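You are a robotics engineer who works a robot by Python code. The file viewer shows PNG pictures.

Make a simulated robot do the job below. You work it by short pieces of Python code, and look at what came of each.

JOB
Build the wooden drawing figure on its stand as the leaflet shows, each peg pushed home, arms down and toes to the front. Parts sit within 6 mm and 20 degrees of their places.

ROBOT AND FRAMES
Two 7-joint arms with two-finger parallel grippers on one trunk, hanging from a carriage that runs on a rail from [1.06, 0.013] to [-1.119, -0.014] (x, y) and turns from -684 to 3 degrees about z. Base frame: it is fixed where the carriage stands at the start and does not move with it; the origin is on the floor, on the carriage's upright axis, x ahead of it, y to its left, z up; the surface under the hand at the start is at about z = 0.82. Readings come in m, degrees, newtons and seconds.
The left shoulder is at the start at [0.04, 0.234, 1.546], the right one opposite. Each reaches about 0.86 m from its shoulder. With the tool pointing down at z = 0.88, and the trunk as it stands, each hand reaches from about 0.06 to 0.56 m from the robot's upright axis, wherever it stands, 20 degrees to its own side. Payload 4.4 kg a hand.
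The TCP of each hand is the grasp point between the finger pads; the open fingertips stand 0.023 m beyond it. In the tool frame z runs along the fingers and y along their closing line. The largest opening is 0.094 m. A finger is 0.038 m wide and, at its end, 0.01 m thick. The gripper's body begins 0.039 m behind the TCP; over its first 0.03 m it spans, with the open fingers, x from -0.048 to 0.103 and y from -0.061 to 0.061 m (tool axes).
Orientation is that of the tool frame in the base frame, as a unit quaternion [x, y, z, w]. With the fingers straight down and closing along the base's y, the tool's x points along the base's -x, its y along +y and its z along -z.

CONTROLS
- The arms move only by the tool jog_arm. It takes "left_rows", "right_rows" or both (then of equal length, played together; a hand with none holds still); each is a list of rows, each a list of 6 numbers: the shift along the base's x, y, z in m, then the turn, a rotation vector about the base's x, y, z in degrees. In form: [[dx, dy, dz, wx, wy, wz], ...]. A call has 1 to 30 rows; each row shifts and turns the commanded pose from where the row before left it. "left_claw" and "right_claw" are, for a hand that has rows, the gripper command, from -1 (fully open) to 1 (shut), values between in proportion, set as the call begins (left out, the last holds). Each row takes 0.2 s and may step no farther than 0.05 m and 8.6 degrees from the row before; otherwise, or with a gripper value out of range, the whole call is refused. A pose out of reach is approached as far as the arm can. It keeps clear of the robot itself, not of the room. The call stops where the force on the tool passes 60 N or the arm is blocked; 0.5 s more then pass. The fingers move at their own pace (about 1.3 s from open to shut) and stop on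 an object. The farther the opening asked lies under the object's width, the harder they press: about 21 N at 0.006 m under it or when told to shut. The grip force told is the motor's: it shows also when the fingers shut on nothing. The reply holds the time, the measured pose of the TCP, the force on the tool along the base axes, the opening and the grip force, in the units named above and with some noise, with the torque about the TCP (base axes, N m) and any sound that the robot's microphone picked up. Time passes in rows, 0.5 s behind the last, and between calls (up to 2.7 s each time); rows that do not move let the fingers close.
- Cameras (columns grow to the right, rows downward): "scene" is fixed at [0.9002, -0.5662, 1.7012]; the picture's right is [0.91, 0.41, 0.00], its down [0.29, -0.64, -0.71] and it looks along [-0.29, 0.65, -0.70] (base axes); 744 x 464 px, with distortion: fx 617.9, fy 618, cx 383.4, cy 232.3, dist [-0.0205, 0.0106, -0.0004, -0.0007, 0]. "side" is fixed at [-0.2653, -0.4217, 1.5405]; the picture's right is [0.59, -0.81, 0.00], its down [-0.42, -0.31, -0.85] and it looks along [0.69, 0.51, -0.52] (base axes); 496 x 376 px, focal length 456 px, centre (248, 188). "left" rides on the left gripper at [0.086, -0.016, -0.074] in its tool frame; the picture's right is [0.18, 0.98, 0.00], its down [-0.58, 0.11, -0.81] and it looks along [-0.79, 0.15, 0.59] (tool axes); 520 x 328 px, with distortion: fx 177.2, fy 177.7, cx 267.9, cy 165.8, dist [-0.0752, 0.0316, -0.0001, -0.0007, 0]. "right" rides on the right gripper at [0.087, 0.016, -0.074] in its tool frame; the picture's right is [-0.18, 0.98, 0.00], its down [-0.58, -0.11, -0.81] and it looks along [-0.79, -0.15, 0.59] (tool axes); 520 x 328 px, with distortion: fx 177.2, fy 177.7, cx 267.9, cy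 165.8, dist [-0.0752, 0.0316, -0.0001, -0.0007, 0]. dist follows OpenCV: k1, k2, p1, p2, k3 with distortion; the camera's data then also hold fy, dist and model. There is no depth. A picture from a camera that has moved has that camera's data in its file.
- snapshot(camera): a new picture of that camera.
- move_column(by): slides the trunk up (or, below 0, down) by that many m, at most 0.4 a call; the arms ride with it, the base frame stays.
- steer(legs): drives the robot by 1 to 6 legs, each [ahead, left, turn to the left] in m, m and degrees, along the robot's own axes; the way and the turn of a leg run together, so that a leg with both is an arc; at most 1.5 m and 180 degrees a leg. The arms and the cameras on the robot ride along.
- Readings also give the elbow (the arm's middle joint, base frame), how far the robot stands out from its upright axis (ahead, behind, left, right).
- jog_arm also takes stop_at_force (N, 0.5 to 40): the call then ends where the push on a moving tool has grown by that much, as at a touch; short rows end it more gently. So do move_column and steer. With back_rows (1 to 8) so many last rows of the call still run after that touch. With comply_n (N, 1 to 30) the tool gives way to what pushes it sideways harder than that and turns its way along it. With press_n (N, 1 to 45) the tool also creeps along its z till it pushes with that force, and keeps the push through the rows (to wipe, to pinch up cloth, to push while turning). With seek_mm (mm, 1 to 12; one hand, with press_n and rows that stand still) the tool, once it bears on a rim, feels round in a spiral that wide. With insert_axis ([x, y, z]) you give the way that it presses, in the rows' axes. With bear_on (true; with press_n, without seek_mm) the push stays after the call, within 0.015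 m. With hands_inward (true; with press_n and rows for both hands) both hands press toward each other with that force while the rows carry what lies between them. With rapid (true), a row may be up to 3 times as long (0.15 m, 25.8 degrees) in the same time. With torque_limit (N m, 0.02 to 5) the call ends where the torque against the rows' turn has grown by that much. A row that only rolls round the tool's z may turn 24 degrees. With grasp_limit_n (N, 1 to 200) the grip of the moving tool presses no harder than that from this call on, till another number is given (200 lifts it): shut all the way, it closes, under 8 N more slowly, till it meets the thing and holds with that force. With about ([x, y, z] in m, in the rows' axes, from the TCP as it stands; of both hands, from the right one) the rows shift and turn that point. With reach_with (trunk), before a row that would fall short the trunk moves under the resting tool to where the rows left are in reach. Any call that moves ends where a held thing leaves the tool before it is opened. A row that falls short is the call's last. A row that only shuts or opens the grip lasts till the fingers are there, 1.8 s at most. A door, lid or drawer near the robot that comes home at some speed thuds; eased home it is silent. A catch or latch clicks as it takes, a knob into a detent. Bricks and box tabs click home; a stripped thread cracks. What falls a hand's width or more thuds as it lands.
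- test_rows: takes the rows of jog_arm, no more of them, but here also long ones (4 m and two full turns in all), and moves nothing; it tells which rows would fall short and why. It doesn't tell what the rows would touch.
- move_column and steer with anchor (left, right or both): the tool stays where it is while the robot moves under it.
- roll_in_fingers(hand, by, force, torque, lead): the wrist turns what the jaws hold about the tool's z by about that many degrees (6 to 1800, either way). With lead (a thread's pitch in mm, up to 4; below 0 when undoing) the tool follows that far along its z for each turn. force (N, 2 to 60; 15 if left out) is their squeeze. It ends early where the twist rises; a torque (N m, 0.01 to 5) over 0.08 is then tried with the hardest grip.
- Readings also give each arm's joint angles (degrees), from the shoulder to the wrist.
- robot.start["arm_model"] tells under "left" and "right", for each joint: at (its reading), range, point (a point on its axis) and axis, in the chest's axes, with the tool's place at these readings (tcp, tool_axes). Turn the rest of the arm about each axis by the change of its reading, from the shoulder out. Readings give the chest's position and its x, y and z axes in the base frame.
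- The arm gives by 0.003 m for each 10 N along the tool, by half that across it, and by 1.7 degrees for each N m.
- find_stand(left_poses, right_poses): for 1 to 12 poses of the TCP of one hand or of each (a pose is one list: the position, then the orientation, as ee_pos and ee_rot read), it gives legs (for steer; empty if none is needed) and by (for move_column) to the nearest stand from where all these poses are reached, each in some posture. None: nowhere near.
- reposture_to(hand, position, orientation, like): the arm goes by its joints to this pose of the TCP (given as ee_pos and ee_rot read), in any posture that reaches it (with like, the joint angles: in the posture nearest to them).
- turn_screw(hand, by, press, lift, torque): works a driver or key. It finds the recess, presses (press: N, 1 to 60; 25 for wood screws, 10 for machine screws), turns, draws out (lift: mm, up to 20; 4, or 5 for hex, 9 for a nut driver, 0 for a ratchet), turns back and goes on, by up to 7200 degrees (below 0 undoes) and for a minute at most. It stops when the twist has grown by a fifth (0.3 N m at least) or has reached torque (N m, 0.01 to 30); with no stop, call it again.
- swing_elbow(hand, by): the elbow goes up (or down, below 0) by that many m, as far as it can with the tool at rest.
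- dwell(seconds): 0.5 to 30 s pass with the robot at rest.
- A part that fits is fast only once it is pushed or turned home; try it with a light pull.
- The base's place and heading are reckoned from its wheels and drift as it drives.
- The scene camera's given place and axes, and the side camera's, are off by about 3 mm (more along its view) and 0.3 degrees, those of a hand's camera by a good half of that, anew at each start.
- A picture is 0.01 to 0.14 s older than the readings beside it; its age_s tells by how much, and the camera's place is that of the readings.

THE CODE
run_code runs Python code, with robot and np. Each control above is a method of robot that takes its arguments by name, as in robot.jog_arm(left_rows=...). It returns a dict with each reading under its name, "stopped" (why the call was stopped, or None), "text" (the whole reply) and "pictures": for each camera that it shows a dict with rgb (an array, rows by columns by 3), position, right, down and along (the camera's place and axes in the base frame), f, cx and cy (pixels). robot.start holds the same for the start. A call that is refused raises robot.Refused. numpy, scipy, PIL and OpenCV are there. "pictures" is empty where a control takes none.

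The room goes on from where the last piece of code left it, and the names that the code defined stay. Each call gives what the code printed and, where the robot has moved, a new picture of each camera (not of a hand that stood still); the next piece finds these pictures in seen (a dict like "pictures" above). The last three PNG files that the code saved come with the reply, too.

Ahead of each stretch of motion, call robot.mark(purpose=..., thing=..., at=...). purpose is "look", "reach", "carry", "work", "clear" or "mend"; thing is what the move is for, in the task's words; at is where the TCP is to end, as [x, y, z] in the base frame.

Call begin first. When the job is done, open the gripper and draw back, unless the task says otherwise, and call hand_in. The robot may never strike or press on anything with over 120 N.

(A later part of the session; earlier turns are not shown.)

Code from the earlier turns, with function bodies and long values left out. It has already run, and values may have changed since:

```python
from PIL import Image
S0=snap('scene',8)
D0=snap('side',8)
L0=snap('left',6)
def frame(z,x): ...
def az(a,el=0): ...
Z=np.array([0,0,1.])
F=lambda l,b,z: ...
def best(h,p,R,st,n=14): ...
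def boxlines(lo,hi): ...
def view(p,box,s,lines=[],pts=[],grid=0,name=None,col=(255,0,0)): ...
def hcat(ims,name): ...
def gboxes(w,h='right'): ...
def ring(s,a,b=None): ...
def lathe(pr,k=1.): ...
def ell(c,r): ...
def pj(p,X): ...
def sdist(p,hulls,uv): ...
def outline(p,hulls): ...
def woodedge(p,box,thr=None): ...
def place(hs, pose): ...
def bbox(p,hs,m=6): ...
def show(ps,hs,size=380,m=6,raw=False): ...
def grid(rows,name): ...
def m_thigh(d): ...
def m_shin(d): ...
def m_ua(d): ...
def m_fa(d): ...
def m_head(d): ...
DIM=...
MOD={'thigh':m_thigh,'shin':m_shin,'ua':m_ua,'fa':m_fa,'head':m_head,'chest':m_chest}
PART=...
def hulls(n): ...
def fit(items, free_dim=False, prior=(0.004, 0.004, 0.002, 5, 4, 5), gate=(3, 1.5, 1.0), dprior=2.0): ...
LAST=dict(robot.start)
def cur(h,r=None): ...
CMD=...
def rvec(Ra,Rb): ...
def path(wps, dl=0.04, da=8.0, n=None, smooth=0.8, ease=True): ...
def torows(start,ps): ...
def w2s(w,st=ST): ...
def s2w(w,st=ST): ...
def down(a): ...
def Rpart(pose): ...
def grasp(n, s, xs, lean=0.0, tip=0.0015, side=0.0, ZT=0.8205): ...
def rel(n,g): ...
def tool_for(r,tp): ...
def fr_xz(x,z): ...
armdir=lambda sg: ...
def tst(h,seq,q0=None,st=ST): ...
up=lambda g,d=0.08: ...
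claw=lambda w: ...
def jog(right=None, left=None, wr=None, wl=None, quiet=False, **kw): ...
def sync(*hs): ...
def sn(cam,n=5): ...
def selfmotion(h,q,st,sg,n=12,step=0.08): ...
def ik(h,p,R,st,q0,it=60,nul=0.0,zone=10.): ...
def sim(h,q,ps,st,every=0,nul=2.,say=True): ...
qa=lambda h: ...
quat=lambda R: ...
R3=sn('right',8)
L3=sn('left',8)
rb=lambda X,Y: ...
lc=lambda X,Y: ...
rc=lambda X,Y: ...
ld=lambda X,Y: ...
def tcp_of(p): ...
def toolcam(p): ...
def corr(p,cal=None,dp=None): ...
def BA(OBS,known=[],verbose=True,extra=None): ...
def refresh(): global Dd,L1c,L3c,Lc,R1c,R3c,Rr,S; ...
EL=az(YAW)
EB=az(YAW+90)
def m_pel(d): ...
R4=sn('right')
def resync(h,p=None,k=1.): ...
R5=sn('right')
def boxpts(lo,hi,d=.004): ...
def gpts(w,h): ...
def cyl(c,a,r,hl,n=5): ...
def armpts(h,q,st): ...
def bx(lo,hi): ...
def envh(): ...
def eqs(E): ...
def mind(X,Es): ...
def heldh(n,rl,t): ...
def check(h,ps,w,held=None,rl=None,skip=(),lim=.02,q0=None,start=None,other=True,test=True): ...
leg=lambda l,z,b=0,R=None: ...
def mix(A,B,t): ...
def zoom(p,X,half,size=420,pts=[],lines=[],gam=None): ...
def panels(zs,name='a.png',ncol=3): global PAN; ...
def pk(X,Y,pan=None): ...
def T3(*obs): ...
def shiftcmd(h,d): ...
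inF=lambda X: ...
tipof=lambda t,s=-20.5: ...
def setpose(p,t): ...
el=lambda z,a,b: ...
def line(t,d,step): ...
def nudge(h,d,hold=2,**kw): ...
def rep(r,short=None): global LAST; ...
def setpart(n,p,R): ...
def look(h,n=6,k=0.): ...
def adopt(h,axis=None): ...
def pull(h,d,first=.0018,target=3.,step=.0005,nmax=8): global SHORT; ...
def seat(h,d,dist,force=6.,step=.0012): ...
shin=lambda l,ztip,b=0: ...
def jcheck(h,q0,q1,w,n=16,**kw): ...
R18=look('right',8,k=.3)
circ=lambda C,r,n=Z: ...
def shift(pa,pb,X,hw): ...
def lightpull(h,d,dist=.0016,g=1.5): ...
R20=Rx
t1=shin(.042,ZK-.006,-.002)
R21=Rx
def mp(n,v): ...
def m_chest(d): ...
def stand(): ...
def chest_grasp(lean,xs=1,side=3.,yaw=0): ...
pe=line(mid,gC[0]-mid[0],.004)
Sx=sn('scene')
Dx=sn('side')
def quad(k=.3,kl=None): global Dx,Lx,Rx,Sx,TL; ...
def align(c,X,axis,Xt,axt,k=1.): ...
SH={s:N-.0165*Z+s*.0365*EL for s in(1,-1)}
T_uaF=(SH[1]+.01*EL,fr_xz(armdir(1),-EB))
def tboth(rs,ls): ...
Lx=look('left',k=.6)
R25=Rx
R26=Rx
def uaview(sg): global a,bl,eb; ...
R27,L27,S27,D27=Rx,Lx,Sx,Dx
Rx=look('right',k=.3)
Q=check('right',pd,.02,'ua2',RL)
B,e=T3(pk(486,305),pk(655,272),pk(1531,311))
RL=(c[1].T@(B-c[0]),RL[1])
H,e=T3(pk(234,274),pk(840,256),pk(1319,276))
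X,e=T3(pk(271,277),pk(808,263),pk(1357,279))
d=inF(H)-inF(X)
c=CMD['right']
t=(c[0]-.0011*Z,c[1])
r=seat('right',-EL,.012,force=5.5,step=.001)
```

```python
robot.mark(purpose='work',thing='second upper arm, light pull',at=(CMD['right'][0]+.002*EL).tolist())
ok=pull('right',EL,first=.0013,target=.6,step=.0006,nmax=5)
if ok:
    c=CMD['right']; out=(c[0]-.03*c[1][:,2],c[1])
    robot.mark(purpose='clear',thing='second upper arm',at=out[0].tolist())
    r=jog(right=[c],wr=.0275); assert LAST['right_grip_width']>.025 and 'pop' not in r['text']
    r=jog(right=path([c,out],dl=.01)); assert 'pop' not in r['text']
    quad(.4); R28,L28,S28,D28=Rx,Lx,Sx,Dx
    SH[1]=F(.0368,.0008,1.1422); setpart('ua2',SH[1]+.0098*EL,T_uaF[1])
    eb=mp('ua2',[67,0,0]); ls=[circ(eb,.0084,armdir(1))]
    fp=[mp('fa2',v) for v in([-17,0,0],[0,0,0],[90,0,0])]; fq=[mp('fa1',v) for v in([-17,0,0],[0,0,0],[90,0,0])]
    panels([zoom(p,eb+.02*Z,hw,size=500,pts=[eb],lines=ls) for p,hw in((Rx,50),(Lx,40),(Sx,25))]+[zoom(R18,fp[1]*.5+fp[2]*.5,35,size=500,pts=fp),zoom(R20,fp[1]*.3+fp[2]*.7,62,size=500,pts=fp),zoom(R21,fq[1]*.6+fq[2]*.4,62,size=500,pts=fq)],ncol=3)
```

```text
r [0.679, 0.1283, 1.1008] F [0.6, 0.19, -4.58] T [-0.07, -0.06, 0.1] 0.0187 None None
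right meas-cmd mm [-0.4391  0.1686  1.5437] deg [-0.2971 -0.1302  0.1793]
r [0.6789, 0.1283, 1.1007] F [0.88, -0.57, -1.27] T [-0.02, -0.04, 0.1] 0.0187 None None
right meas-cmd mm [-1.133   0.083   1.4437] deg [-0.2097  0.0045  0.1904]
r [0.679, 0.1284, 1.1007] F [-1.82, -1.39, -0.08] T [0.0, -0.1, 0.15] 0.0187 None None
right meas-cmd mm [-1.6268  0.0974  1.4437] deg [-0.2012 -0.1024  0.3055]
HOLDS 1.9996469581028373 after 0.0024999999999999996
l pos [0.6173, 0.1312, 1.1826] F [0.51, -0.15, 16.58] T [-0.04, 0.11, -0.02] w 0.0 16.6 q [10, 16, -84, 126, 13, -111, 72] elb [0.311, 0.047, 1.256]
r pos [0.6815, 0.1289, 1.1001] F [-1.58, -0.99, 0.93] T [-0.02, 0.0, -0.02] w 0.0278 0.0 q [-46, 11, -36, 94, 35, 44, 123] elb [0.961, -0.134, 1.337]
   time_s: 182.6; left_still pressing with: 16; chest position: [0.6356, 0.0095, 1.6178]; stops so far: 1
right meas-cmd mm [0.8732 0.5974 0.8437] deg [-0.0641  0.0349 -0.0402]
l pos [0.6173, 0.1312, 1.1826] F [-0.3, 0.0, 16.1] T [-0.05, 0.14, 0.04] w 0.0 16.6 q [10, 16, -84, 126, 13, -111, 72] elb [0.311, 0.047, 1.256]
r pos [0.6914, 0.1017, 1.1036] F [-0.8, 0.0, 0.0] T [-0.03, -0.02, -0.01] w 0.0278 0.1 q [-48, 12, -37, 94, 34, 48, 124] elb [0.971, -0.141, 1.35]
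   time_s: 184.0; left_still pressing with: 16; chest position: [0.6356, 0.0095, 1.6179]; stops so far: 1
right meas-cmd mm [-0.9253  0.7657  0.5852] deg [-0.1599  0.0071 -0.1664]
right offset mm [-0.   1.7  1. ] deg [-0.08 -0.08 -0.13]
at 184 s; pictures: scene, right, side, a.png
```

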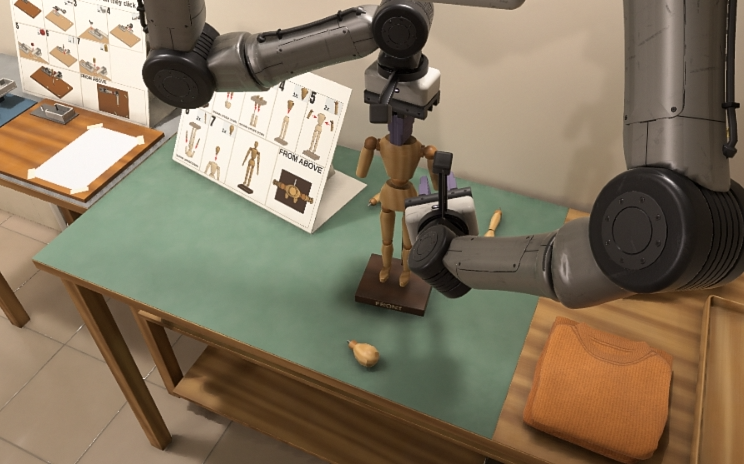

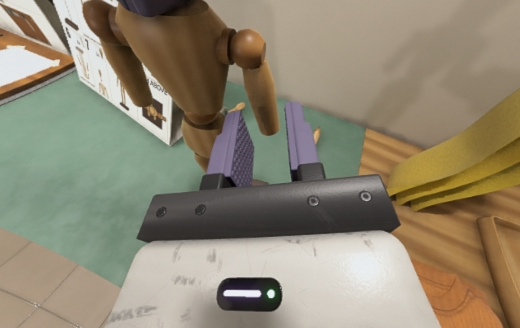

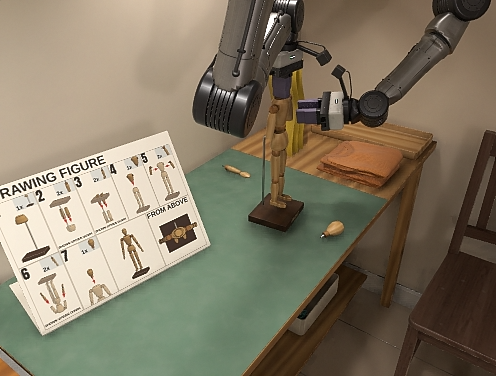

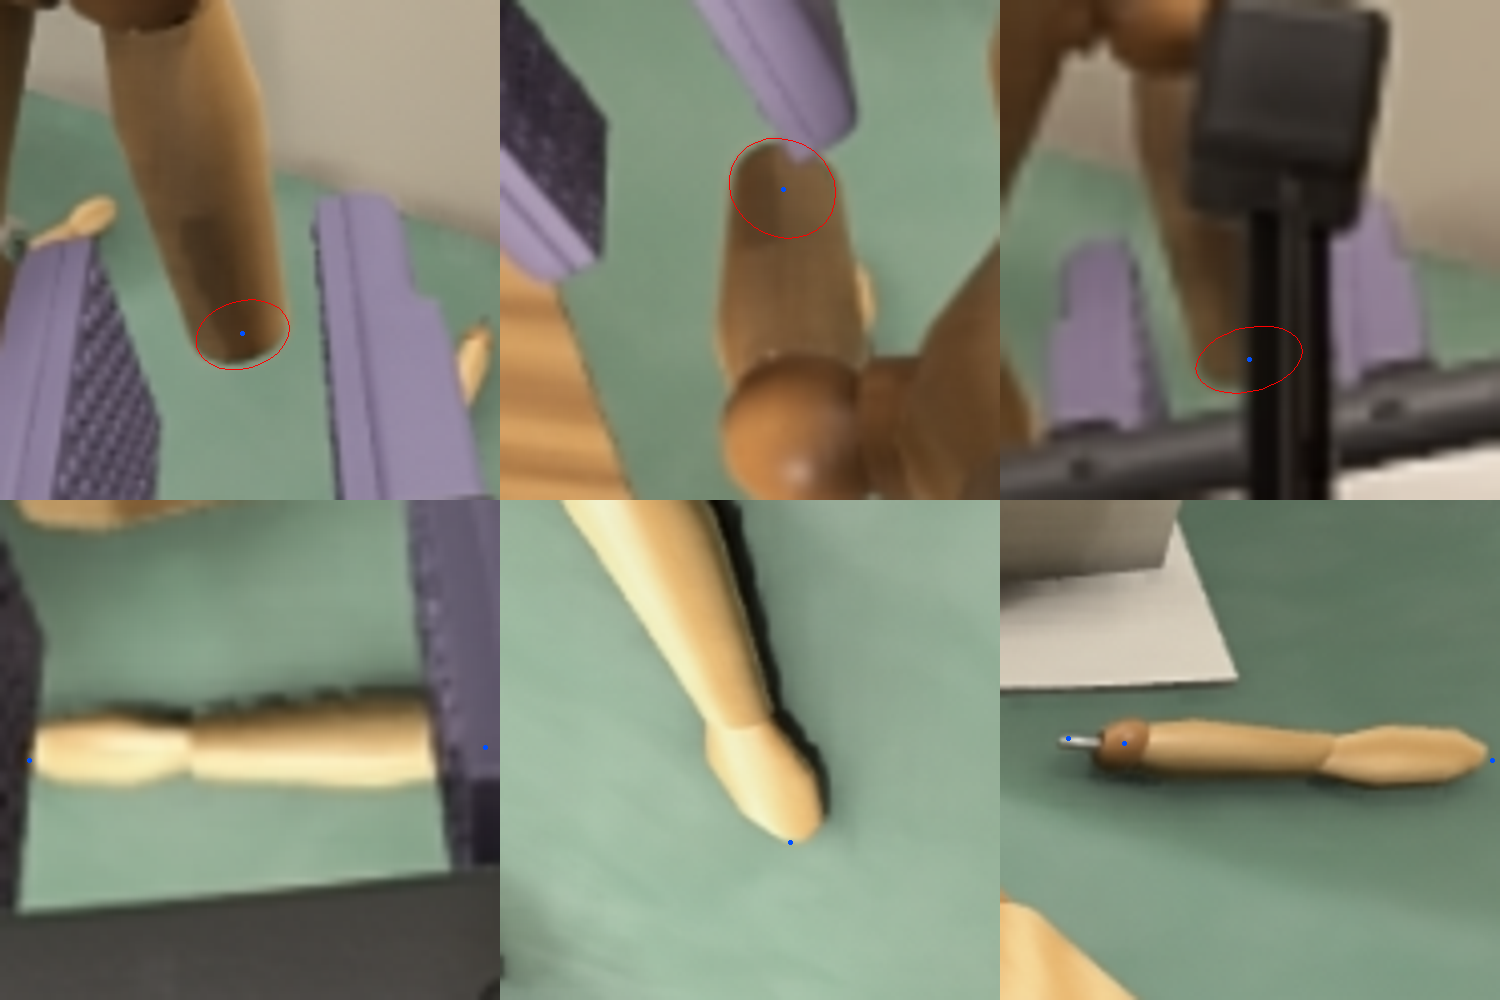

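```python
def m_fa(d): return [ell([0,0,0],d[0]),lathe([(5,d[1]),(18,d[2]),(38,d[3]),(56,d[4])]),lathe([(55,5.5),(66,10),(78,9.5),(d[5],3)],.55),lathe([(-18,2.1),(-6,2.1)])]
MOD['fa']=m_fa; DIM['fa']=np.array([7.7,7.3,8.5,7.2,5.8,89.]); PART['fa1'][1][5]=PART['fa2'][1][5]=0
fit({'fa1':[corr(p) for p in(L0,R3,R21,R27)],'fa2':[corr(p) for p in(S0,D0,R3,L3,R4,R5,R20,R18)]},True,prior=(.002,.002,.0012,3,2,8),dprior=.5)
grid([show([corr(p) for p in(R4,R5,R20,R26)],hulls('fa2'),380),show([corr(p) for p in(L0,R3,R21,R27)],hulls('fa1'),380)],'a.png')
EBW={s:mp(n,[66.3,0,0]) for s,n in((1,'ua2'),(-1,'ua1'))}
T_fa=lambda sg,gap:(EBW[sg]+(.018+gap)*armdir(sg),fr_xz(armdir(sg),sg*EL))
gF2=grasp('fa2',21,1,2,ZT=.821,tip=.0012); print(gF2[0]); rlf=rel('fa2',gF2); t1=tool_for(rlf,T_fa(1,.010))
c=CMD['right']
pe=path([c,(np.array([.73,.12,1.07]),mix(c[1],down(215),.35)),(np.array([.78,.22,1.0]),down(215)),(np.array([.745,.35,.93]),mix(down(215),gF2[1],.8)),up(gF2,.04)])
Q=check('right',pe,.034); print(np.round(Q[::2]))
Q=check('right',path([pe[-1],gF2],dl=.02),.034,q0=Q[-1],start=pe[-1])
pf=path([gF2,up(gF2,.05),(np.array([.75,.26,.98]),mix(gF2[1],t1[1],.45)),(t1[0]+.025*armdir(1)+.02*EL+.02*EB,mix(gF2[1],t1[1],.9)),t1])
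Q=check('right',pf,.016,'fa2',rlf,q0=Q[-1],start=gF2); print(np.round(Q[::2]))
print(robot.test_rows(right_rows=torows(c,pe[::2]+[pe[-1],gF2]+pf[::2]+[t1]))['text'])
```

```text
numpy/_core/fromnumeric.py:3860: RuntimeWarning: Mean of empty slice.
  return _methods._mean(a, axis=axis, dtype=dtype,
numpy/_core/_methods.py:144: RuntimeWarning: invalid value encountered in divide
  ret = ret.dtype.type(ret / rcount)
Traceback (most recent call last):
  File "code91", line 4, in <module>
    fit({'fa1':[corr(p) for p in(L0,R3,R21,R27)],'fa2':[corr(p) for p in(S0,D0,R3,L3,R4,R5,R20,R18)]},True,prior=(.002,.002,.0012,3,2,8),dprior=.5)
    ~~~^^^^^^^^^^^^^^^^^^^^^^^^^^^^^^^^^^^^^^^^^^^^^^^^^^^^^^^^^^^^^^^^^^^^^^^^^^^^^^^^^^^^^^^^^^^^^^^^^^^^^^^^^^^^^^^^^^^^^^^^^^^^^^^^^^^^^^^^^^^^
  File "code9", line 78, in fit
    E=woodedge(p,bbox(p,hs)); D=sdist(p,hs,E); k=(np.abs(D[:-1].min(0))<g)&(D[-1]>1); data.append((i,p,E[k]))
  File "code9", line 28, in woodedge
    E=np.vstack([c[::4,0] for c in cs if len(c)>30]).astype(float)
      ~~~~~~~~~^^^^^^^^^^^^^^^^^^^^^^^^^^^^^^^^^^^^^
ValueError: need at least one array to concatenate
at 184 s; pictures: none, as the robot has not moved
```

```python
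def usable(n,ps):
    o=[]
    for p in ps:
        q=corr(p)
        try: woodedge(q,bbox(q,hulls(n))); o.append(q)
        except Exception: pass
    print(n,len(o),'of',len(ps)); return o
import warnings; warnings.filterwarnings('ignore')
fit({'fa1':usable('fa1',(L0,R3,R21,R27)),'fa2':usable('fa2',(S0,D0,R3,L3,R4,R5,R20,R18))},True,prior=(.002,.002,.0012,3,2,8),dprior=.5)
grid([show([corr(p) for p in(R4,R5,R20,R25)],hulls('fa2'),380),show([corr(p) for p in(L0,R3,R21,R27)],hulls('fa1'),380)],'a.png')
EBW={s:mp(n,[66.3,0,0]) for s,n in((1,'ua2'),(-1,'ua1'))}
T_fa=lambda sg,gap:(EBW[sg]+(.018+gap)*armdir(sg),fr_xz(armdir(sg),sg*EL))
gF2=grasp('fa2',21,1,2,ZT=.821,tip=.0012); print(gF2[0]); rlf=rel('fa2',gF2); t1=tool_for(rlf,T_fa(1,.010))
c=CMD['right']
pe=path([c,(np.array([.73,.12,1.07]),mix(c[1],down(215),.35)),(np.array([.78,.22,1.0]),down(215)),(np.array([.745,.35,.93]),mix(down(215),gF2[1],.8)),up(gF2,.04)])
Q=check('right',pe,.034); print(np.round(Q[::2]))
Q=check('right',path([pe[-1],gF2],dl=.02),.034,q0=Q[-1],start=pe[-1])
pf=path([gF2,up(gF2,.05),(np.array([.75,.26,.98]),mix(gF2[1],t1[1],.45)),(t1[0]+.025*armdir(1)+.02*EL+.02*EB,mix(gF2[1],t1[1],.9)),t1])
Q=check('right',pf,.016,'fa2',rlf,q0=Q[-1],start=gF2); print(np.round(Q[::2]))
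print(robot.test_rows(right_rows=torows(c,pe[::2]+[pe[-1],gF2]+pf[::2]+[t1]))['text'])
```

```text
fa1 3 of 4
fa2 8 of 8
fa1 [ 0.4793  0.3208  0.8313 74.7108 -3.9473 10.0633]
fa2 [  0.7351   0.3983   0.8293 -88.9134  -4.6564   0.0529]
fa [ 8.0675  6.6569  8.3881  7.0095  5.3987 88.7217] rms 0.44925633030340995
[0.7356 0.3765 0.846 ]
right n 23 end [  7.  13. -40.  58.  15. -54.  43.] elbow [0.9018 0.1765 1.2533] min margin 13 err 0.0
  clear: body-ua2 -6.7@11, finger-ua2 12.9@2, body-chest 18.8@11
   every row is in reach
[[-48.  13. -36.  95.  34.  44. 122.]
 [-50.  16. -32. 101.  35.  28. 114.]
 [-52.  16. -25. 106.  35.  10. 106.]
 [-52.  12. -18. 110.  30. -10. 100.]
 [-49.  10. -14. 112.  22. -29.  98.]
 [-43.  10. -13. 112.  14. -46.  97.]
 [-36.  11. -15. 110.   7. -61.  94.]
 [-29.  12. -19. 105.   2. -72.  90.]
 [-20.  15. -24.  97.   4. -73.  81.]
 [-11.  16. -30.  88.   8. -70.  69.]
 [ -1.  16. -36.  75.  12. -64.  55.]
 [  7.  13. -40.  58.  15. -54.  43.]]
right n 4 end [ 11.   7. -41.  41.  16. -44.  40.] elbow [0.8627 0.1977 1.2556] min margin 30 err 0.0
  clear: finger-table 1.2@3, finger-fa2 8.7@3
right n 17 end [  6.  44. -88.  90.   2.  26.   6.] elbow [1.0795 0.1803 1.3275] min margin 33 err 0.0
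  clear: part-table 6.6@0, part-ua2 9.3@16, finger-table 10.9@0, arm-bag 48.8@9
[[  9.  10. -40.  50.  15. -49.  42.]
 [  1.  18. -42.  72.  15. -52.  40.]
 [ -6.  26. -44.  83.  16. -42.  34.]
 [-10.  33. -48.  91.  18. -30.  27.]
 [-10.  39. -55.  94.  19. -16.  20.]
 [ -6.  43. -66.  93.  19.  -1.  15.]
 [ -1.  45. -76.  90.  15.  12.  11.]
 [  3.  45. -84.  88.   8.  23.   9.]
 [  6.  44. -88.  90.   2.  26.   6.]]
every row is in reach
at 184 s; pictures: scene, side, a.png
```

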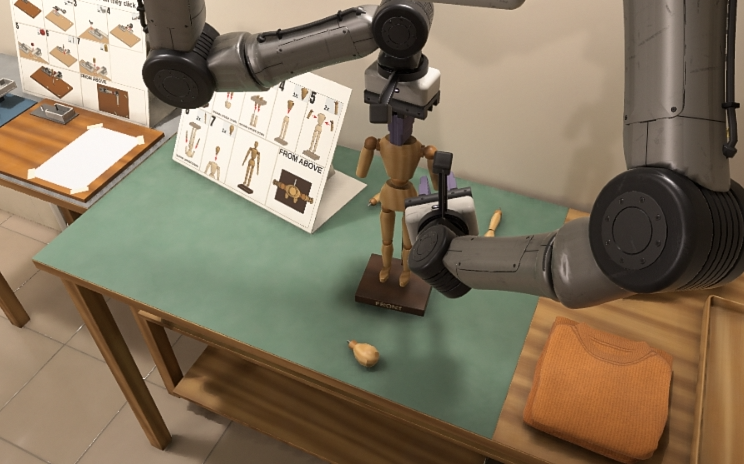

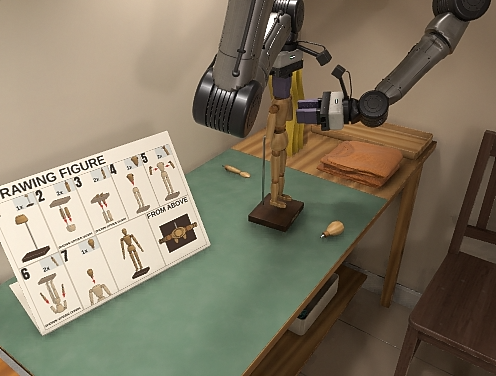

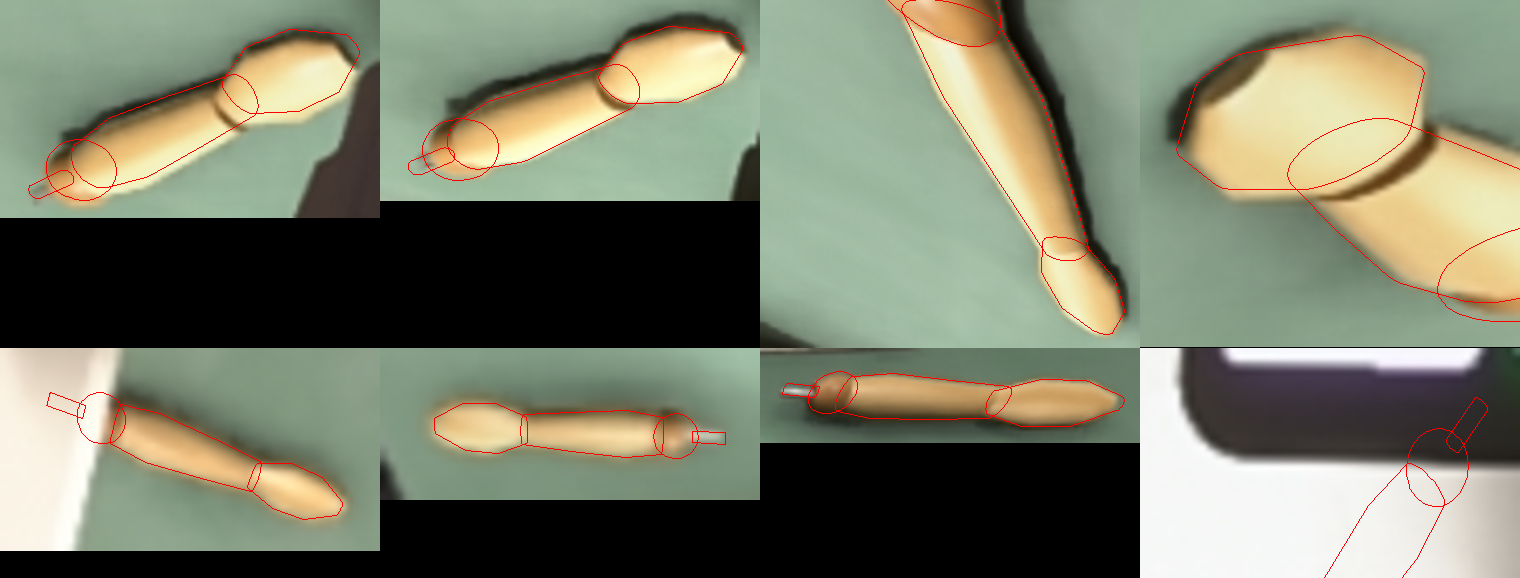

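```python
import inspect
print(CMD['right'][0],np.round(CMD['right'][1],2)); print(gF2[0],np.round(gF2[1],2)); print(t1[0],np.round(t1[1],2))
print(cur('left'),CMD['left'])
print(EBW,SH)
Sx=sn('scene');Dx=sn('side')
Image.fromarray(Sx['rgb']).resize((1488,928),Image.LANCZOS).save('s.png');Image.fromarray(Dx['rgb']).resize((992,752),Image.LANCZOS).save('d.png')
for p in pe: print(np.round(p[0],3),np.round(p[1][:,2],2),np.round(p[1][:,0],2))
print()
for p in pf: print(np.round(p[0],3),np.round(p[1][:,2],2),np.round(p[1][:,0],2))
```

```text
[0.6923 0.1016 1.1034] [[-0.27  0.88 -0.39]
 [ 0.02  0.41  0.91]
 [ 0.96  0.24 -0.13]]
[0.7356 0.3765 0.846 ] [[ 0.02 -1.   -0.  ]
 [-1.   -0.02  0.05]
 [-0.05 -0.   -1.  ]]
[0.7089 0.1459 1.0362] [[ 0.29  0.14 -0.95]
 [ 0.04 -0.99 -0.14]
 [-0.96  0.   -0.29]]
(array([0.6173, 0.1312, 1.1826]), array([[-0.0664, -0.9978,  0.0043],
       [-0.9978,  0.0665,  0.0013],
       [-0.0016, -0.0042, -1.    ]])) (array([0.6162, 0.1319, 1.184 ]), array([[-0.0663, -0.9978, -0.    ],
       [-0.9978,  0.0663, -0.    ],
       [ 0.    ,  0.    , -1.    ]]))
{1: array([0.6789, 0.1416, 1.0782]), -1: array([0.5542, 0.1209, 1.0782])} {1: array([0.6522, 0.1377, 1.1422]), -1: array([0.5809, 0.1247, 1.1422])}
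[0.696 0.103 1.1  ] [-0.42  0.89 -0.16] [-0.32  0.02  0.95]
[0.703 0.107 1.094] [-0.47  0.85 -0.24] [-0.41  0.03  0.91]
[0.711 0.111 1.087] [-0.51  0.79 -0.33] [-0.5   0.03  0.86]
[0.718 0.114 1.081] [-0.54  0.73 -0.41] [-0.59  0.02  0.81]
[0.725 0.118 1.074] [-0.56  0.67 -0.49] [-0.66 -0.    0.75]
[0.732 0.124 1.067] [-0.56  0.6  -0.57] [-0.73 -0.03  0.68]
[0.737 0.134 1.06 ] [-0.54  0.53 -0.65] [-0.79 -0.07  0.61]
[0.742 0.144 1.053] [-0.52  0.46 -0.72] [-0.84 -0.11  0.53]
[0.747 0.155 1.046] [-0.48  0.38 -0.79] [-0.88 -0.16  0.45]
[0.753 0.165 1.038] [-0.43  0.31 -0.85] [-0.9  -0.22  0.37]
[0.758 0.176 1.031] [-0.36  0.24 -0.9 ] [-0.91 -0.28  0.29]
[0.763 0.186 1.024] [-0.29  0.17 -0.94] [-0.91 -0.35  0.22]
[0.768 0.196 1.017] [-0.21  0.11 -0.97] [-0.9  -0.42  0.14]
[0.773 0.207 1.009] [-0.12  0.06 -0.99] [-0.87 -0.49  0.08]
[0.777 0.219 1.001] [-0.04  0.02 -1.  ] [-0.83 -0.56  0.02]
[0.775 0.237 0.991] [ 0.  0. -1.] [-0.76 -0.65 -0.  ]
[0.77  0.259 0.979] [ 0.    0.01 -1.  ] [-0.66 -0.75 -0.01]
[0.763 0.281 0.967] [ 0.01  0.02 -1.  ] [-0.56 -0.83 -0.02]
[0.757 0.304 0.955] [ 0.01  0.02 -1.  ] [-0.44 -0.9  -0.02]
[0.751 0.326 0.943] [ 0.    0.03 -1.  ] [-0.31 -0.95 -0.03]
[0.745 0.348 0.927] [ 0.    0.04 -1.  ] [-0.18 -0.98 -0.04]
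[0.739 0.367 0.901] [ 0.    0.04 -1.  ] [-0.05 -1.   -0.04]
[0.736 0.377 0.886] [-0.    0.05 -1.  ] [ 0.02 -1.   -0.05]

[0.736 0.377 0.865] [-0.    0.05 -1.  ] [ 0.02 -1.   -0.05]
[0.736 0.37  0.895] [-0.03  0.07 -1.  ] [ 0.05 -1.   -0.07]
[0.738 0.355 0.911] [-0.1   0.11 -0.99] [ 0.13 -0.98 -0.13]
[0.74  0.338 0.924] [-0.18  0.16 -0.97] [ 0.22 -0.96 -0.2 ]
[0.743 0.32  0.937] [-0.26  0.19 -0.94] [ 0.29 -0.92 -0.27]
[0.745 0.302 0.949] [-0.35  0.22 -0.91] [ 0.36 -0.87 -0.35]
[0.747 0.285 0.962] [-0.44  0.23 -0.87] [ 0.41 -0.8  -0.43]
[0.749 0.267 0.974] [-0.52  0.24 -0.82] [ 0.46 -0.73 -0.5 ]
[0.748 0.252 0.983] [-0.6   0.23 -0.77] [ 0.49 -0.65 -0.58]
[0.746 0.238 0.988] [-0.67  0.21 -0.71] [ 0.5  -0.57 -0.65]
[0.743 0.225 0.993] [-0.74  0.18 -0.65] [ 0.51 -0.48 -0.72]
[0.74  0.211 0.997] [-0.8   0.14 -0.58] [ 0.5  -0.38 -0.78]
[0.738 0.197 1.002] [-0.85  0.09 -0.52] [ 0.47 -0.29 -0.83]
[0.735 0.184 1.007] [-0.89  0.04 -0.45] [ 0.44 -0.19 -0.88]
[0.729 0.169 1.014] [-0.92 -0.03 -0.38] [ 0.39 -0.09 -0.92]
[0.717 0.154 1.028] [-0.94 -0.1  -0.32] [ 0.32 -0.   -0.95]
[0.709 0.146 1.036] [-0.95 -0.14 -0.29] [ 0.29  0.04 -0.96]
at 184 s; pictures: s.png, d.png
```

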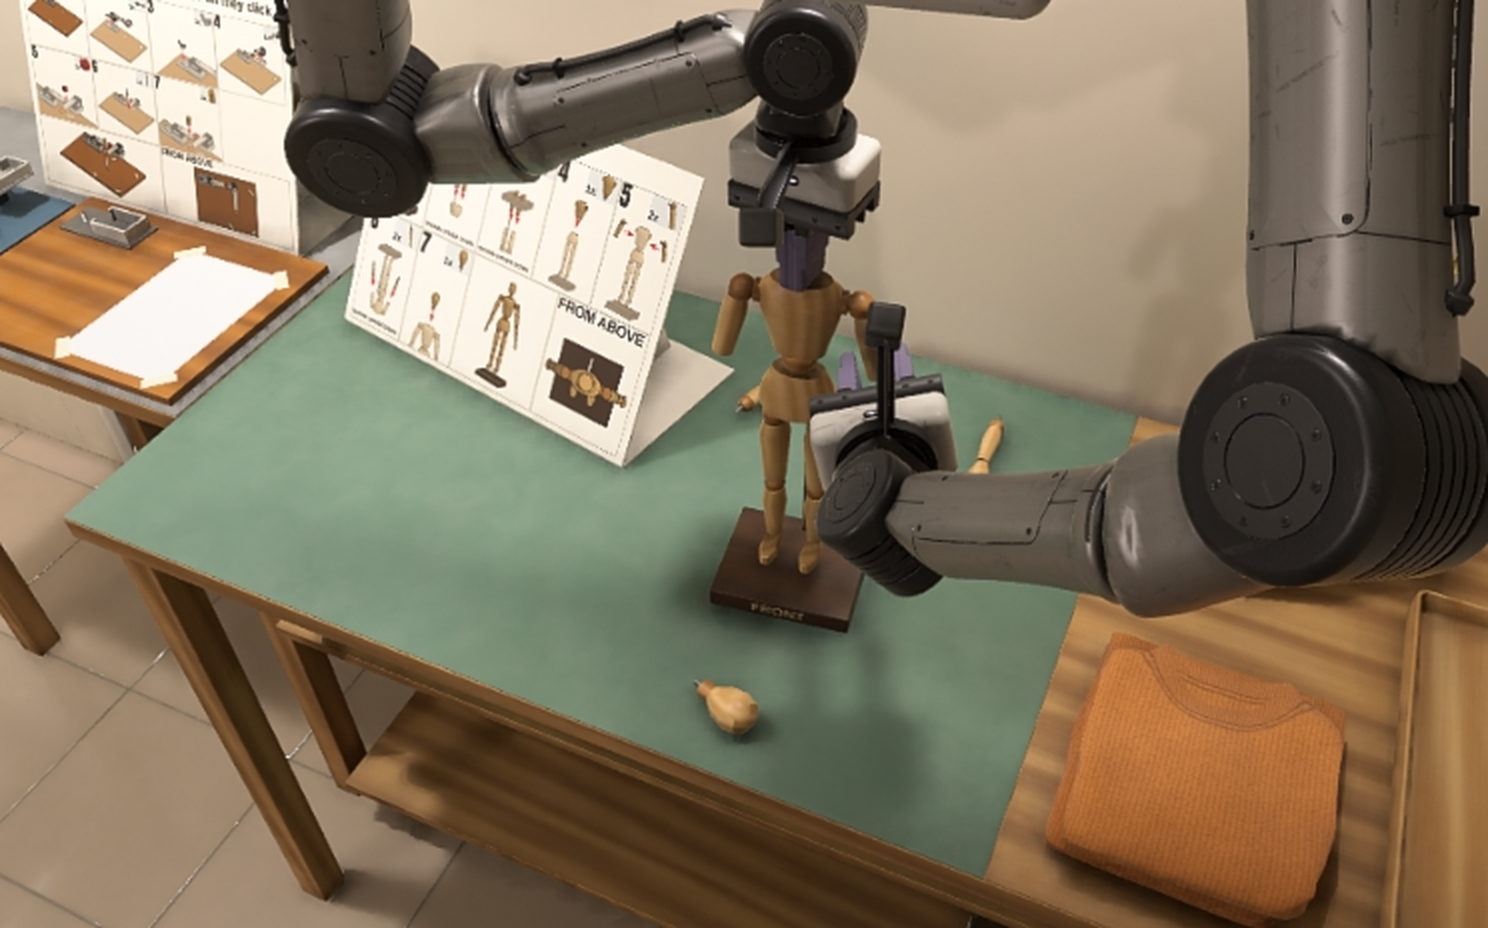

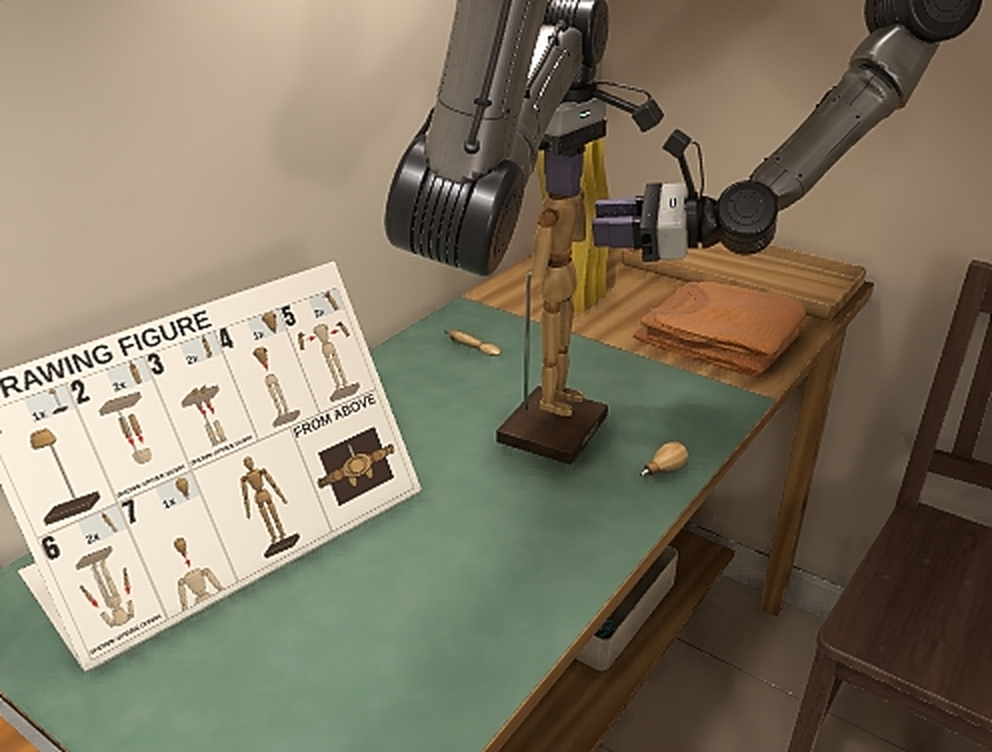

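```python
c=CMD['right']; ga=up(gF2,.04)
for v1,m1,v2,m2 in [((.775,.10,1.07),.25,(.80,.23,1.0),.6),((.78,.11,1.08),.2,(.80,.24,1.01),.55),((.79,.10,1.07),.3,(.805,.22,1.0),.68)]:
    pe=path([c,(np.array(v1),mix(c[1],ga[1],m1)),(np.array(v2),mix(c[1],ga[1],m2)),(ga[0]+[.005,-.015,.03],mix(c[1],ga[1],.96)),ga],dl=.04,da=8)
    print(len(pe)); Q=check('right',pe,.04,lim=.03); print(np.round(Q[-1]) if np.abs(Q[-1]).max()>7 else np.round(np.degrees(Q[-1])))
```

```text
21
right n 21 end [ 24.  22. -84.  58.  35. -45.  69.] elbow [0.9294 0.2681 1.291 ] min margin 18 err 0.0
  clear: finger-ua2 16.6@0, finger-chest 23.8@0, arm-bag 28.1@15
   every row is in reach
[ 24.  22. -84.  58.  35. -45.  69.]
21
right n 21 end [ 26.  22. -88.  58.  36. -44.  71.] elbow [0.9281 0.2771 1.2956] min margin 17 err 0.0
  clear: finger-ua2 15.8@0, finger-chest 24.5@0, arm-bag 25.4@12
   every row is in reach
[ 26.  22. -88.  58.  36. -44.  71.]
21
right n 21 end [ 21.  21. -76.  58.  31. -47.  65.] elbow [0.93   0.2521 1.2833] min margin 17 err 0.0
  clear: finger-ua2 16.6@0, finger-chest 23.7@0, arm-bag 33.7@15
   every row is in reach
[ 21.  21. -76.  58.  31. -47.  65.]
at 184 s; pictures: scene, side
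```

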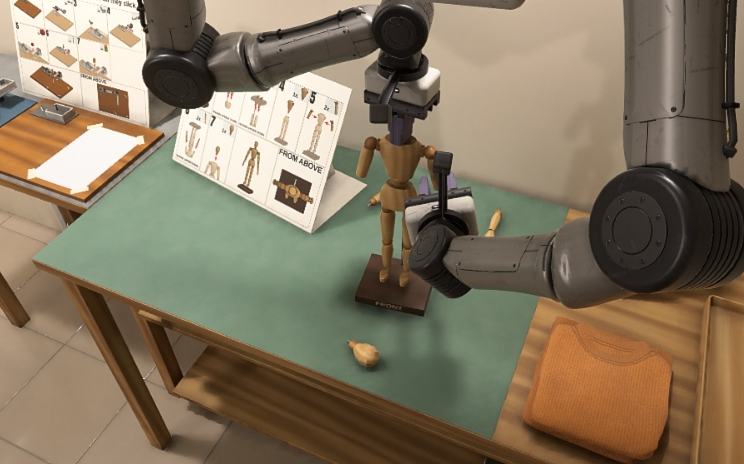

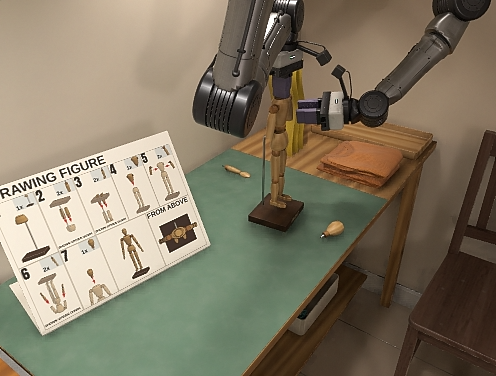

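```python
for v1,m1,v2,m2 in [((.77,.09,1.07),.3,(.785,.22,1.02),.72),((.77,.08,1.07),.35,(.78,.2,1.02),.78),((.76,.07,1.07),.35,(.775,.19,1.02),.8),((.775,.10,1.08),.3,(.785,.24,1.03),.75)]:
    pe=path([c,(np.array(v1),mix(c[1],ga[1],m1)),(np.array(v2),mix(c[1],ga[1],m2)),(ga[0]+[.002,-.015,.03],mix(c[1],ga[1],.98)),ga],dl=.04,da=8)
    print(v1,v2,len(pe)); Q=check('right',pe,.04,lim=.04,test=False)
```

```text
(0.77, 0.09, 1.07) (0.785, 0.22, 1.02) 21
right n 21 end [ 17.  20. -68.  58.  28. -49.  60.] elbow [0.928  0.2341 1.2752] min margin 17 err 0.0
  clear: finger-ua2 17.2@0, finger-chest 23.4@0, finger-fa2 31.9@20, finger-pel 33.5@0, body-ua2 35.0@15, finger-thA 36.1@0, body-otherhand 37.1@0, arm-bag 41.3@16
(0.77, 0.08, 1.07) (0.78, 0.2, 1.02) 22
right n 22 end [ 14.  19. -61.  58.  25. -51.  56.] elbow [0.9249 0.221  1.2696] min margin 16 err 0.0
  clear: finger-ua2 17.5@0, finger-chest 23.3@0, body-ua2 28.8@17, finger-fa2 31.9@21, finger-pel 33.4@0, finger-thA 36.0@0, body-otherhand 36.7@0, arm-bag 46.1@18
(0.76, 0.07, 1.07) (0.775, 0.19, 1.02) 23
right n 23 end [ 13.  18. -59.  58.  24. -51.  55.] elbow [0.9231 0.2156 1.2674] min margin 15 err 0.0
  clear: finger-ua2 17.9@0, finger-chest 23.3@0, body-ua2 27.9@18, finger-fa2 31.9@22, finger-pel 33.3@0, finger-thA 35.9@0, body-otherhand 36.3@0, arm-bag 45.8@19
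(0.775, 0.1, 1.08) (0.785, 0.24, 1.03) 21
right n 21 end [ 17.  20. -66.  58.  27. -49.  59.] elbow [0.9276 0.2318 1.2742] min margin 16 err 0.0
  clear: finger-ua2 16.7@0, finger-chest 23.2@0, finger-fa2 31.9@20, finger-pel 33.6@0, finger-thA 36.7@0, body-otherhand 37.3@0, arm-bag 44.7@17
at 184 s; pictures: none, as the robot has not moved
```

```python
v1,m1,v2,m2=((.775,.10,1.08),.3,(.785,.24,1.03),.75)
pe=path([c,(np.array(v1),mix(c[1],ga[1],m1)),(np.array(v2),mix(c[1],ga[1],m2)),(ga[0]+[.002,-.015,.03],mix(c[1],ga[1],.98)),ga],dl=.04,da=8)
print(robot.test_rows(right_rows=torows(c,pe))['text'])
SHORT=None
robot.mark(purpose='reach',thing='far forearm',at=[float(x) for x in gF2[0]])
r=jog(right=pe,wr=.036)
Rx=look('right',k=.3);Sx=sn('scene');Dx=sn('side')
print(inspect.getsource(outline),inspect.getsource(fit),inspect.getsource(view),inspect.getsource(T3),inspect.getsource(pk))
X=mp('fa2',[30,0,0])
pts=[mp('fa2',[s,0,0]) for s in(-18,0,21,50,80)]
panels([zoom(Rx,X,70,600,pts=pts),zoom(Dx,X,30,600,pts=pts)],ncol=2)
print(DIM['fa'] if 'fa' in DIM else DIM)
```

```text
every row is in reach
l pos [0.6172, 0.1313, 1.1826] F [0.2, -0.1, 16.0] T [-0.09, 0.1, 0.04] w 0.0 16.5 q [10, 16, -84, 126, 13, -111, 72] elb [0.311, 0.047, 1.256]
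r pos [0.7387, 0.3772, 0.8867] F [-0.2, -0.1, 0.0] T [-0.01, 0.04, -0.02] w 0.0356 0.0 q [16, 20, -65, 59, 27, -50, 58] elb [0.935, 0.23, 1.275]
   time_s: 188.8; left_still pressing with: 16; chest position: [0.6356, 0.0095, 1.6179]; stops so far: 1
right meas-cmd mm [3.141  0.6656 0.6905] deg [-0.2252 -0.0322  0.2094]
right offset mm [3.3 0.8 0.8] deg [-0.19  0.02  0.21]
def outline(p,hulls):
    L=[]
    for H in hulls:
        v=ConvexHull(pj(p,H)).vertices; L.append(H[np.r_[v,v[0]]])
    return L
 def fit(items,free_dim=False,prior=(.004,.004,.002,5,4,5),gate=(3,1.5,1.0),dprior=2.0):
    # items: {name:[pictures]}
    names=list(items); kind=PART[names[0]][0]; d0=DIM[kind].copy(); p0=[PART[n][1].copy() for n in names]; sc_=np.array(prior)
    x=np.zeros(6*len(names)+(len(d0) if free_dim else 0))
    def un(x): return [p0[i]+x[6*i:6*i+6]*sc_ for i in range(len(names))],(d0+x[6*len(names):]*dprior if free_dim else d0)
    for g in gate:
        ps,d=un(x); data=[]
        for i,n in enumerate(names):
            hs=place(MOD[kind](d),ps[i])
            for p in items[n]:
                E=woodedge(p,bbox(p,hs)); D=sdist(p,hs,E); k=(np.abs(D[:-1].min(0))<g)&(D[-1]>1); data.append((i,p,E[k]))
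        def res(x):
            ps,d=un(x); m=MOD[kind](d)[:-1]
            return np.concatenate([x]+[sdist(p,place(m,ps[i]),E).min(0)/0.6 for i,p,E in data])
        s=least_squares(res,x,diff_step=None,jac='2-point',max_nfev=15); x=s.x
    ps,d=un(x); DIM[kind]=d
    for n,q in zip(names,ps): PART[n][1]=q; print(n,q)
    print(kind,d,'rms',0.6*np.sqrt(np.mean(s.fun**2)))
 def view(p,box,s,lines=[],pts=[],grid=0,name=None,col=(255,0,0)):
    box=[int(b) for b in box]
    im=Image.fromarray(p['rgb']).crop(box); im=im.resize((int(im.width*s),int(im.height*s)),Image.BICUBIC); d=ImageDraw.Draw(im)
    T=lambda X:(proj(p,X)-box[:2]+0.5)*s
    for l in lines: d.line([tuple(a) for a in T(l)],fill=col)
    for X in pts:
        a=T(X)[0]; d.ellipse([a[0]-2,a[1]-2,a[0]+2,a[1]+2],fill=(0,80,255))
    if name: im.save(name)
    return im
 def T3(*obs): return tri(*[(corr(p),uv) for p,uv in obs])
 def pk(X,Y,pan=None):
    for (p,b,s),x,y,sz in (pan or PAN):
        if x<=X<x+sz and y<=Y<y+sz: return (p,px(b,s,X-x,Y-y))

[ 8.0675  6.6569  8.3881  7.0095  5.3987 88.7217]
at 189 s; pictures: scene, right, side, a.png
```

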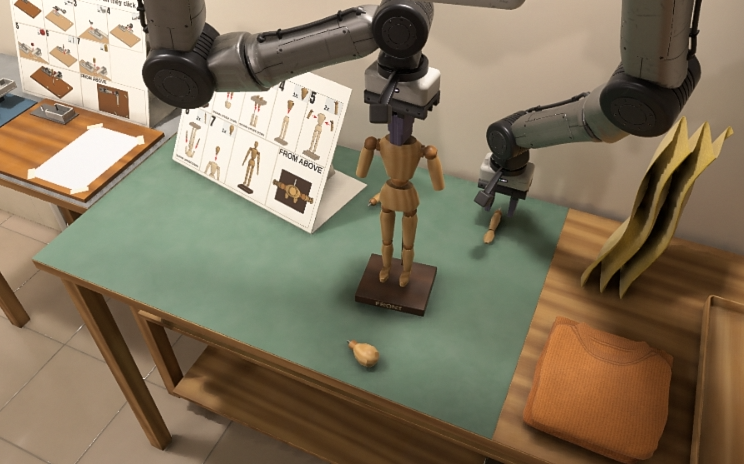

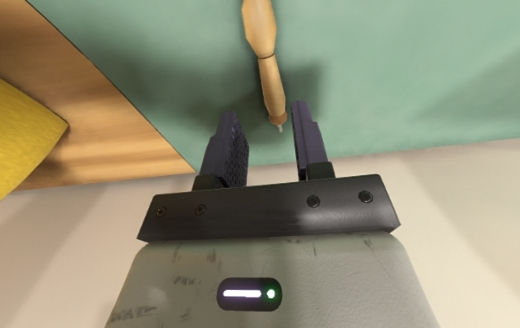

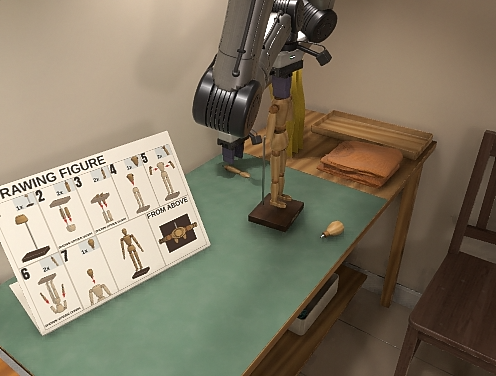

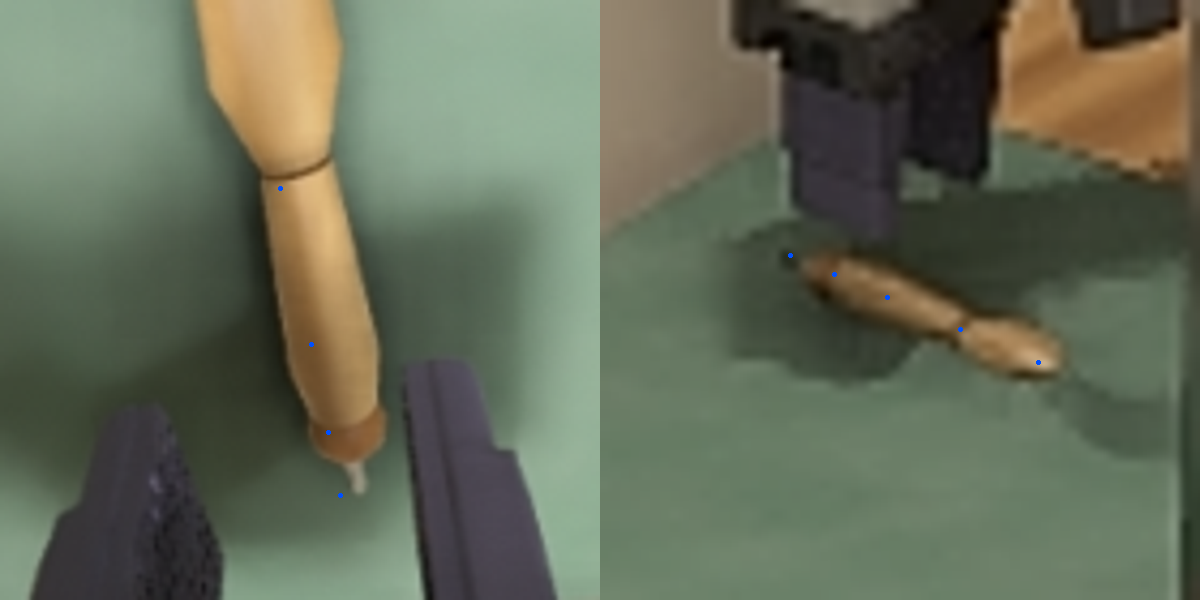

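```python
old=PART['fa2'][1].copy()
Rx=look('right',k=.5)
fit({'fa2':[corr(Rx),corr(Sx),corr(Dx)]},gate=(7,4,2,1.2))
print(old)
L=lambda p:outline(corr(p),hulls('fa2'))
pts=[mp('fa2',[s,0,0]) for s in(-18,0,21,50,80)]
panels([zoom(Rx,X,70,500,pts=pts,lines=L(Rx)),zoom(Dx,X,30,500,pts=pts,lines=L(Dx)),zoom(Sx,X,30,500,pts=pts,lines=L(Sx))],ncol=3)
gF2=grasp('fa2',21,1,2,ZT=.821,tip=.0012); print(gF2[0],CMD['right'][0],cur('right')[0])
```

```text
right offset mm [2.3 0.6 0.6] deg [-0.13  0.02  0.14]
fa2 [  0.7318   0.3973   0.8305 -87.8662  -2.9055   5.0829]
fa [ 8.0675  6.6569  8.3881  7.0095  5.3987 88.7217] rms 0.5104527524291458
[  0.7351   0.3983   0.8293 -88.9134  -4.6564   0.0529]
[0.7326 0.3761 0.8455] [0.7377 0.3771 0.8865] [0.7387 0.3772 0.8867]
at 189 s; pictures: a.png
```

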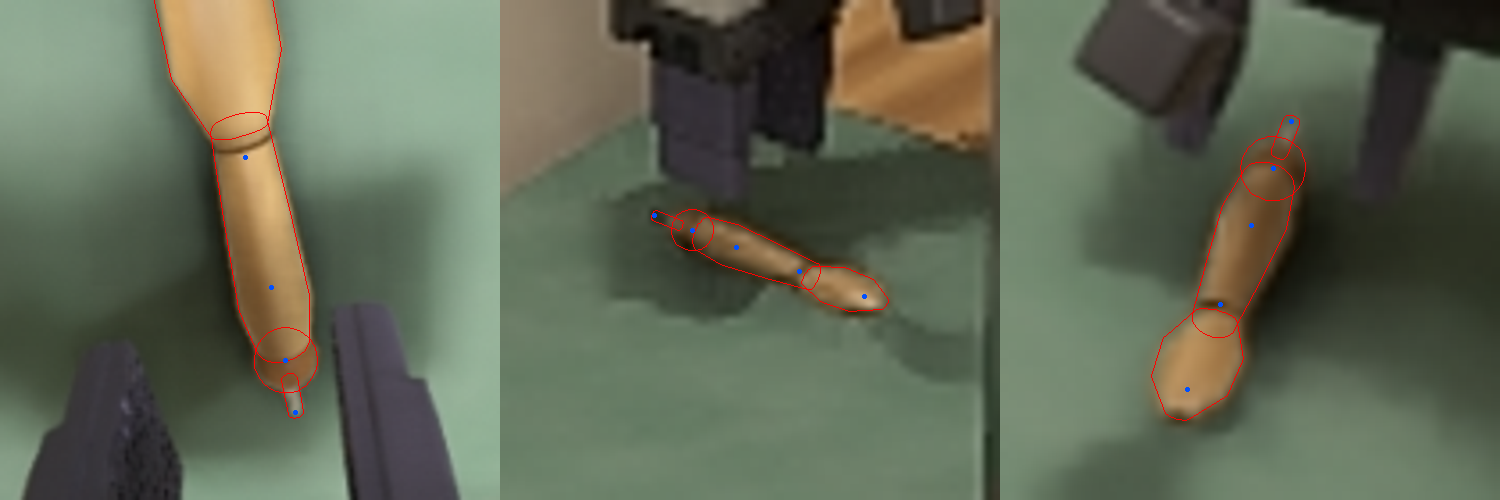

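```python
c=CMD['right']; ps=path([c,up(gF2,.015),gF2],dl=.015)
check('right',ps,.036,lim=.006)
r=jog(right=ps)
print(r['right_contact_force'])
if abs(r['right_contact_force'][2])<3:
    r=jog(right=[gF2],wr=0.)
Rx=look('right',k=.3)
panels([zoom(Rx,CMD['right'][0]-Z*.015,110,800,pts=pts,lines=L(Rx))])
```

```text
right n 4 end [ 18.  11. -65.  39.  32. -41.  49.] elbow [0.8726 0.2344 1.2682] min margin 34 err 0.0
  clear: finger-table 1.2@3
   every row is in reach
l pos [0.6173, 0.1313, 1.1826] F [-0.6, 0.1, 16.9] T [-0.07, 0.14, -0.02] w 0.0 16.3 q [10, 16, -84, 126, 13, -111, 72] elb [0.311, 0.047, 1.256]
r pos [0.7308, 0.375, 0.8455] F [-0.1, 1.1, -0.3] T [0.02, 0.02, -0.02] w 0.0356 0.0 q [18, 12, -66, 39, 32, -41, 50] elb [0.873, 0.237, 1.267]
   time_s: 190.1; left_still pressing with: 16; chest position: [0.6356, 0.0095, 1.6177]; stops so far: 1
right meas-cmd mm [-1.8271 -1.0731  0.0184] deg [ 0.0642  0.1479 -0.1879]
[-0.1, 1.1, -0.3]
l pos [0.6173, 0.1313, 1.1826] F [0.0, 0.27, 16.58] T [-0.03, 0.18, -0.01] w 0.0 17.0 q [10, 16, -84, 126, 13, -111, 72] elb [0.311, 0.047, 1.256]
r pos [0.7315, 0.3753, 0.8454] F [0.07, 0.2, 0.04] T [0.04, 0.03, -0.01] w 0.016 21.7 q [18, 12, -66, 39, 32, -41, 50] elb [0.875, 0.233, 1.269]
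   time_s: 190.9; left_still pressing with: 16; chest position: [0.6356, 0.0095, 1.6177]; stops so far: 1
right meas-cmd mm [-1.1271 -0.7731 -0.0816] deg [ 0.0642  0.1479 -0.1879]
right offset mm [-0.9 -0.9  0.7] deg [ 0.08  0.09 -0.12]
at 191 s; pictures: scene, right, side, a.png
```

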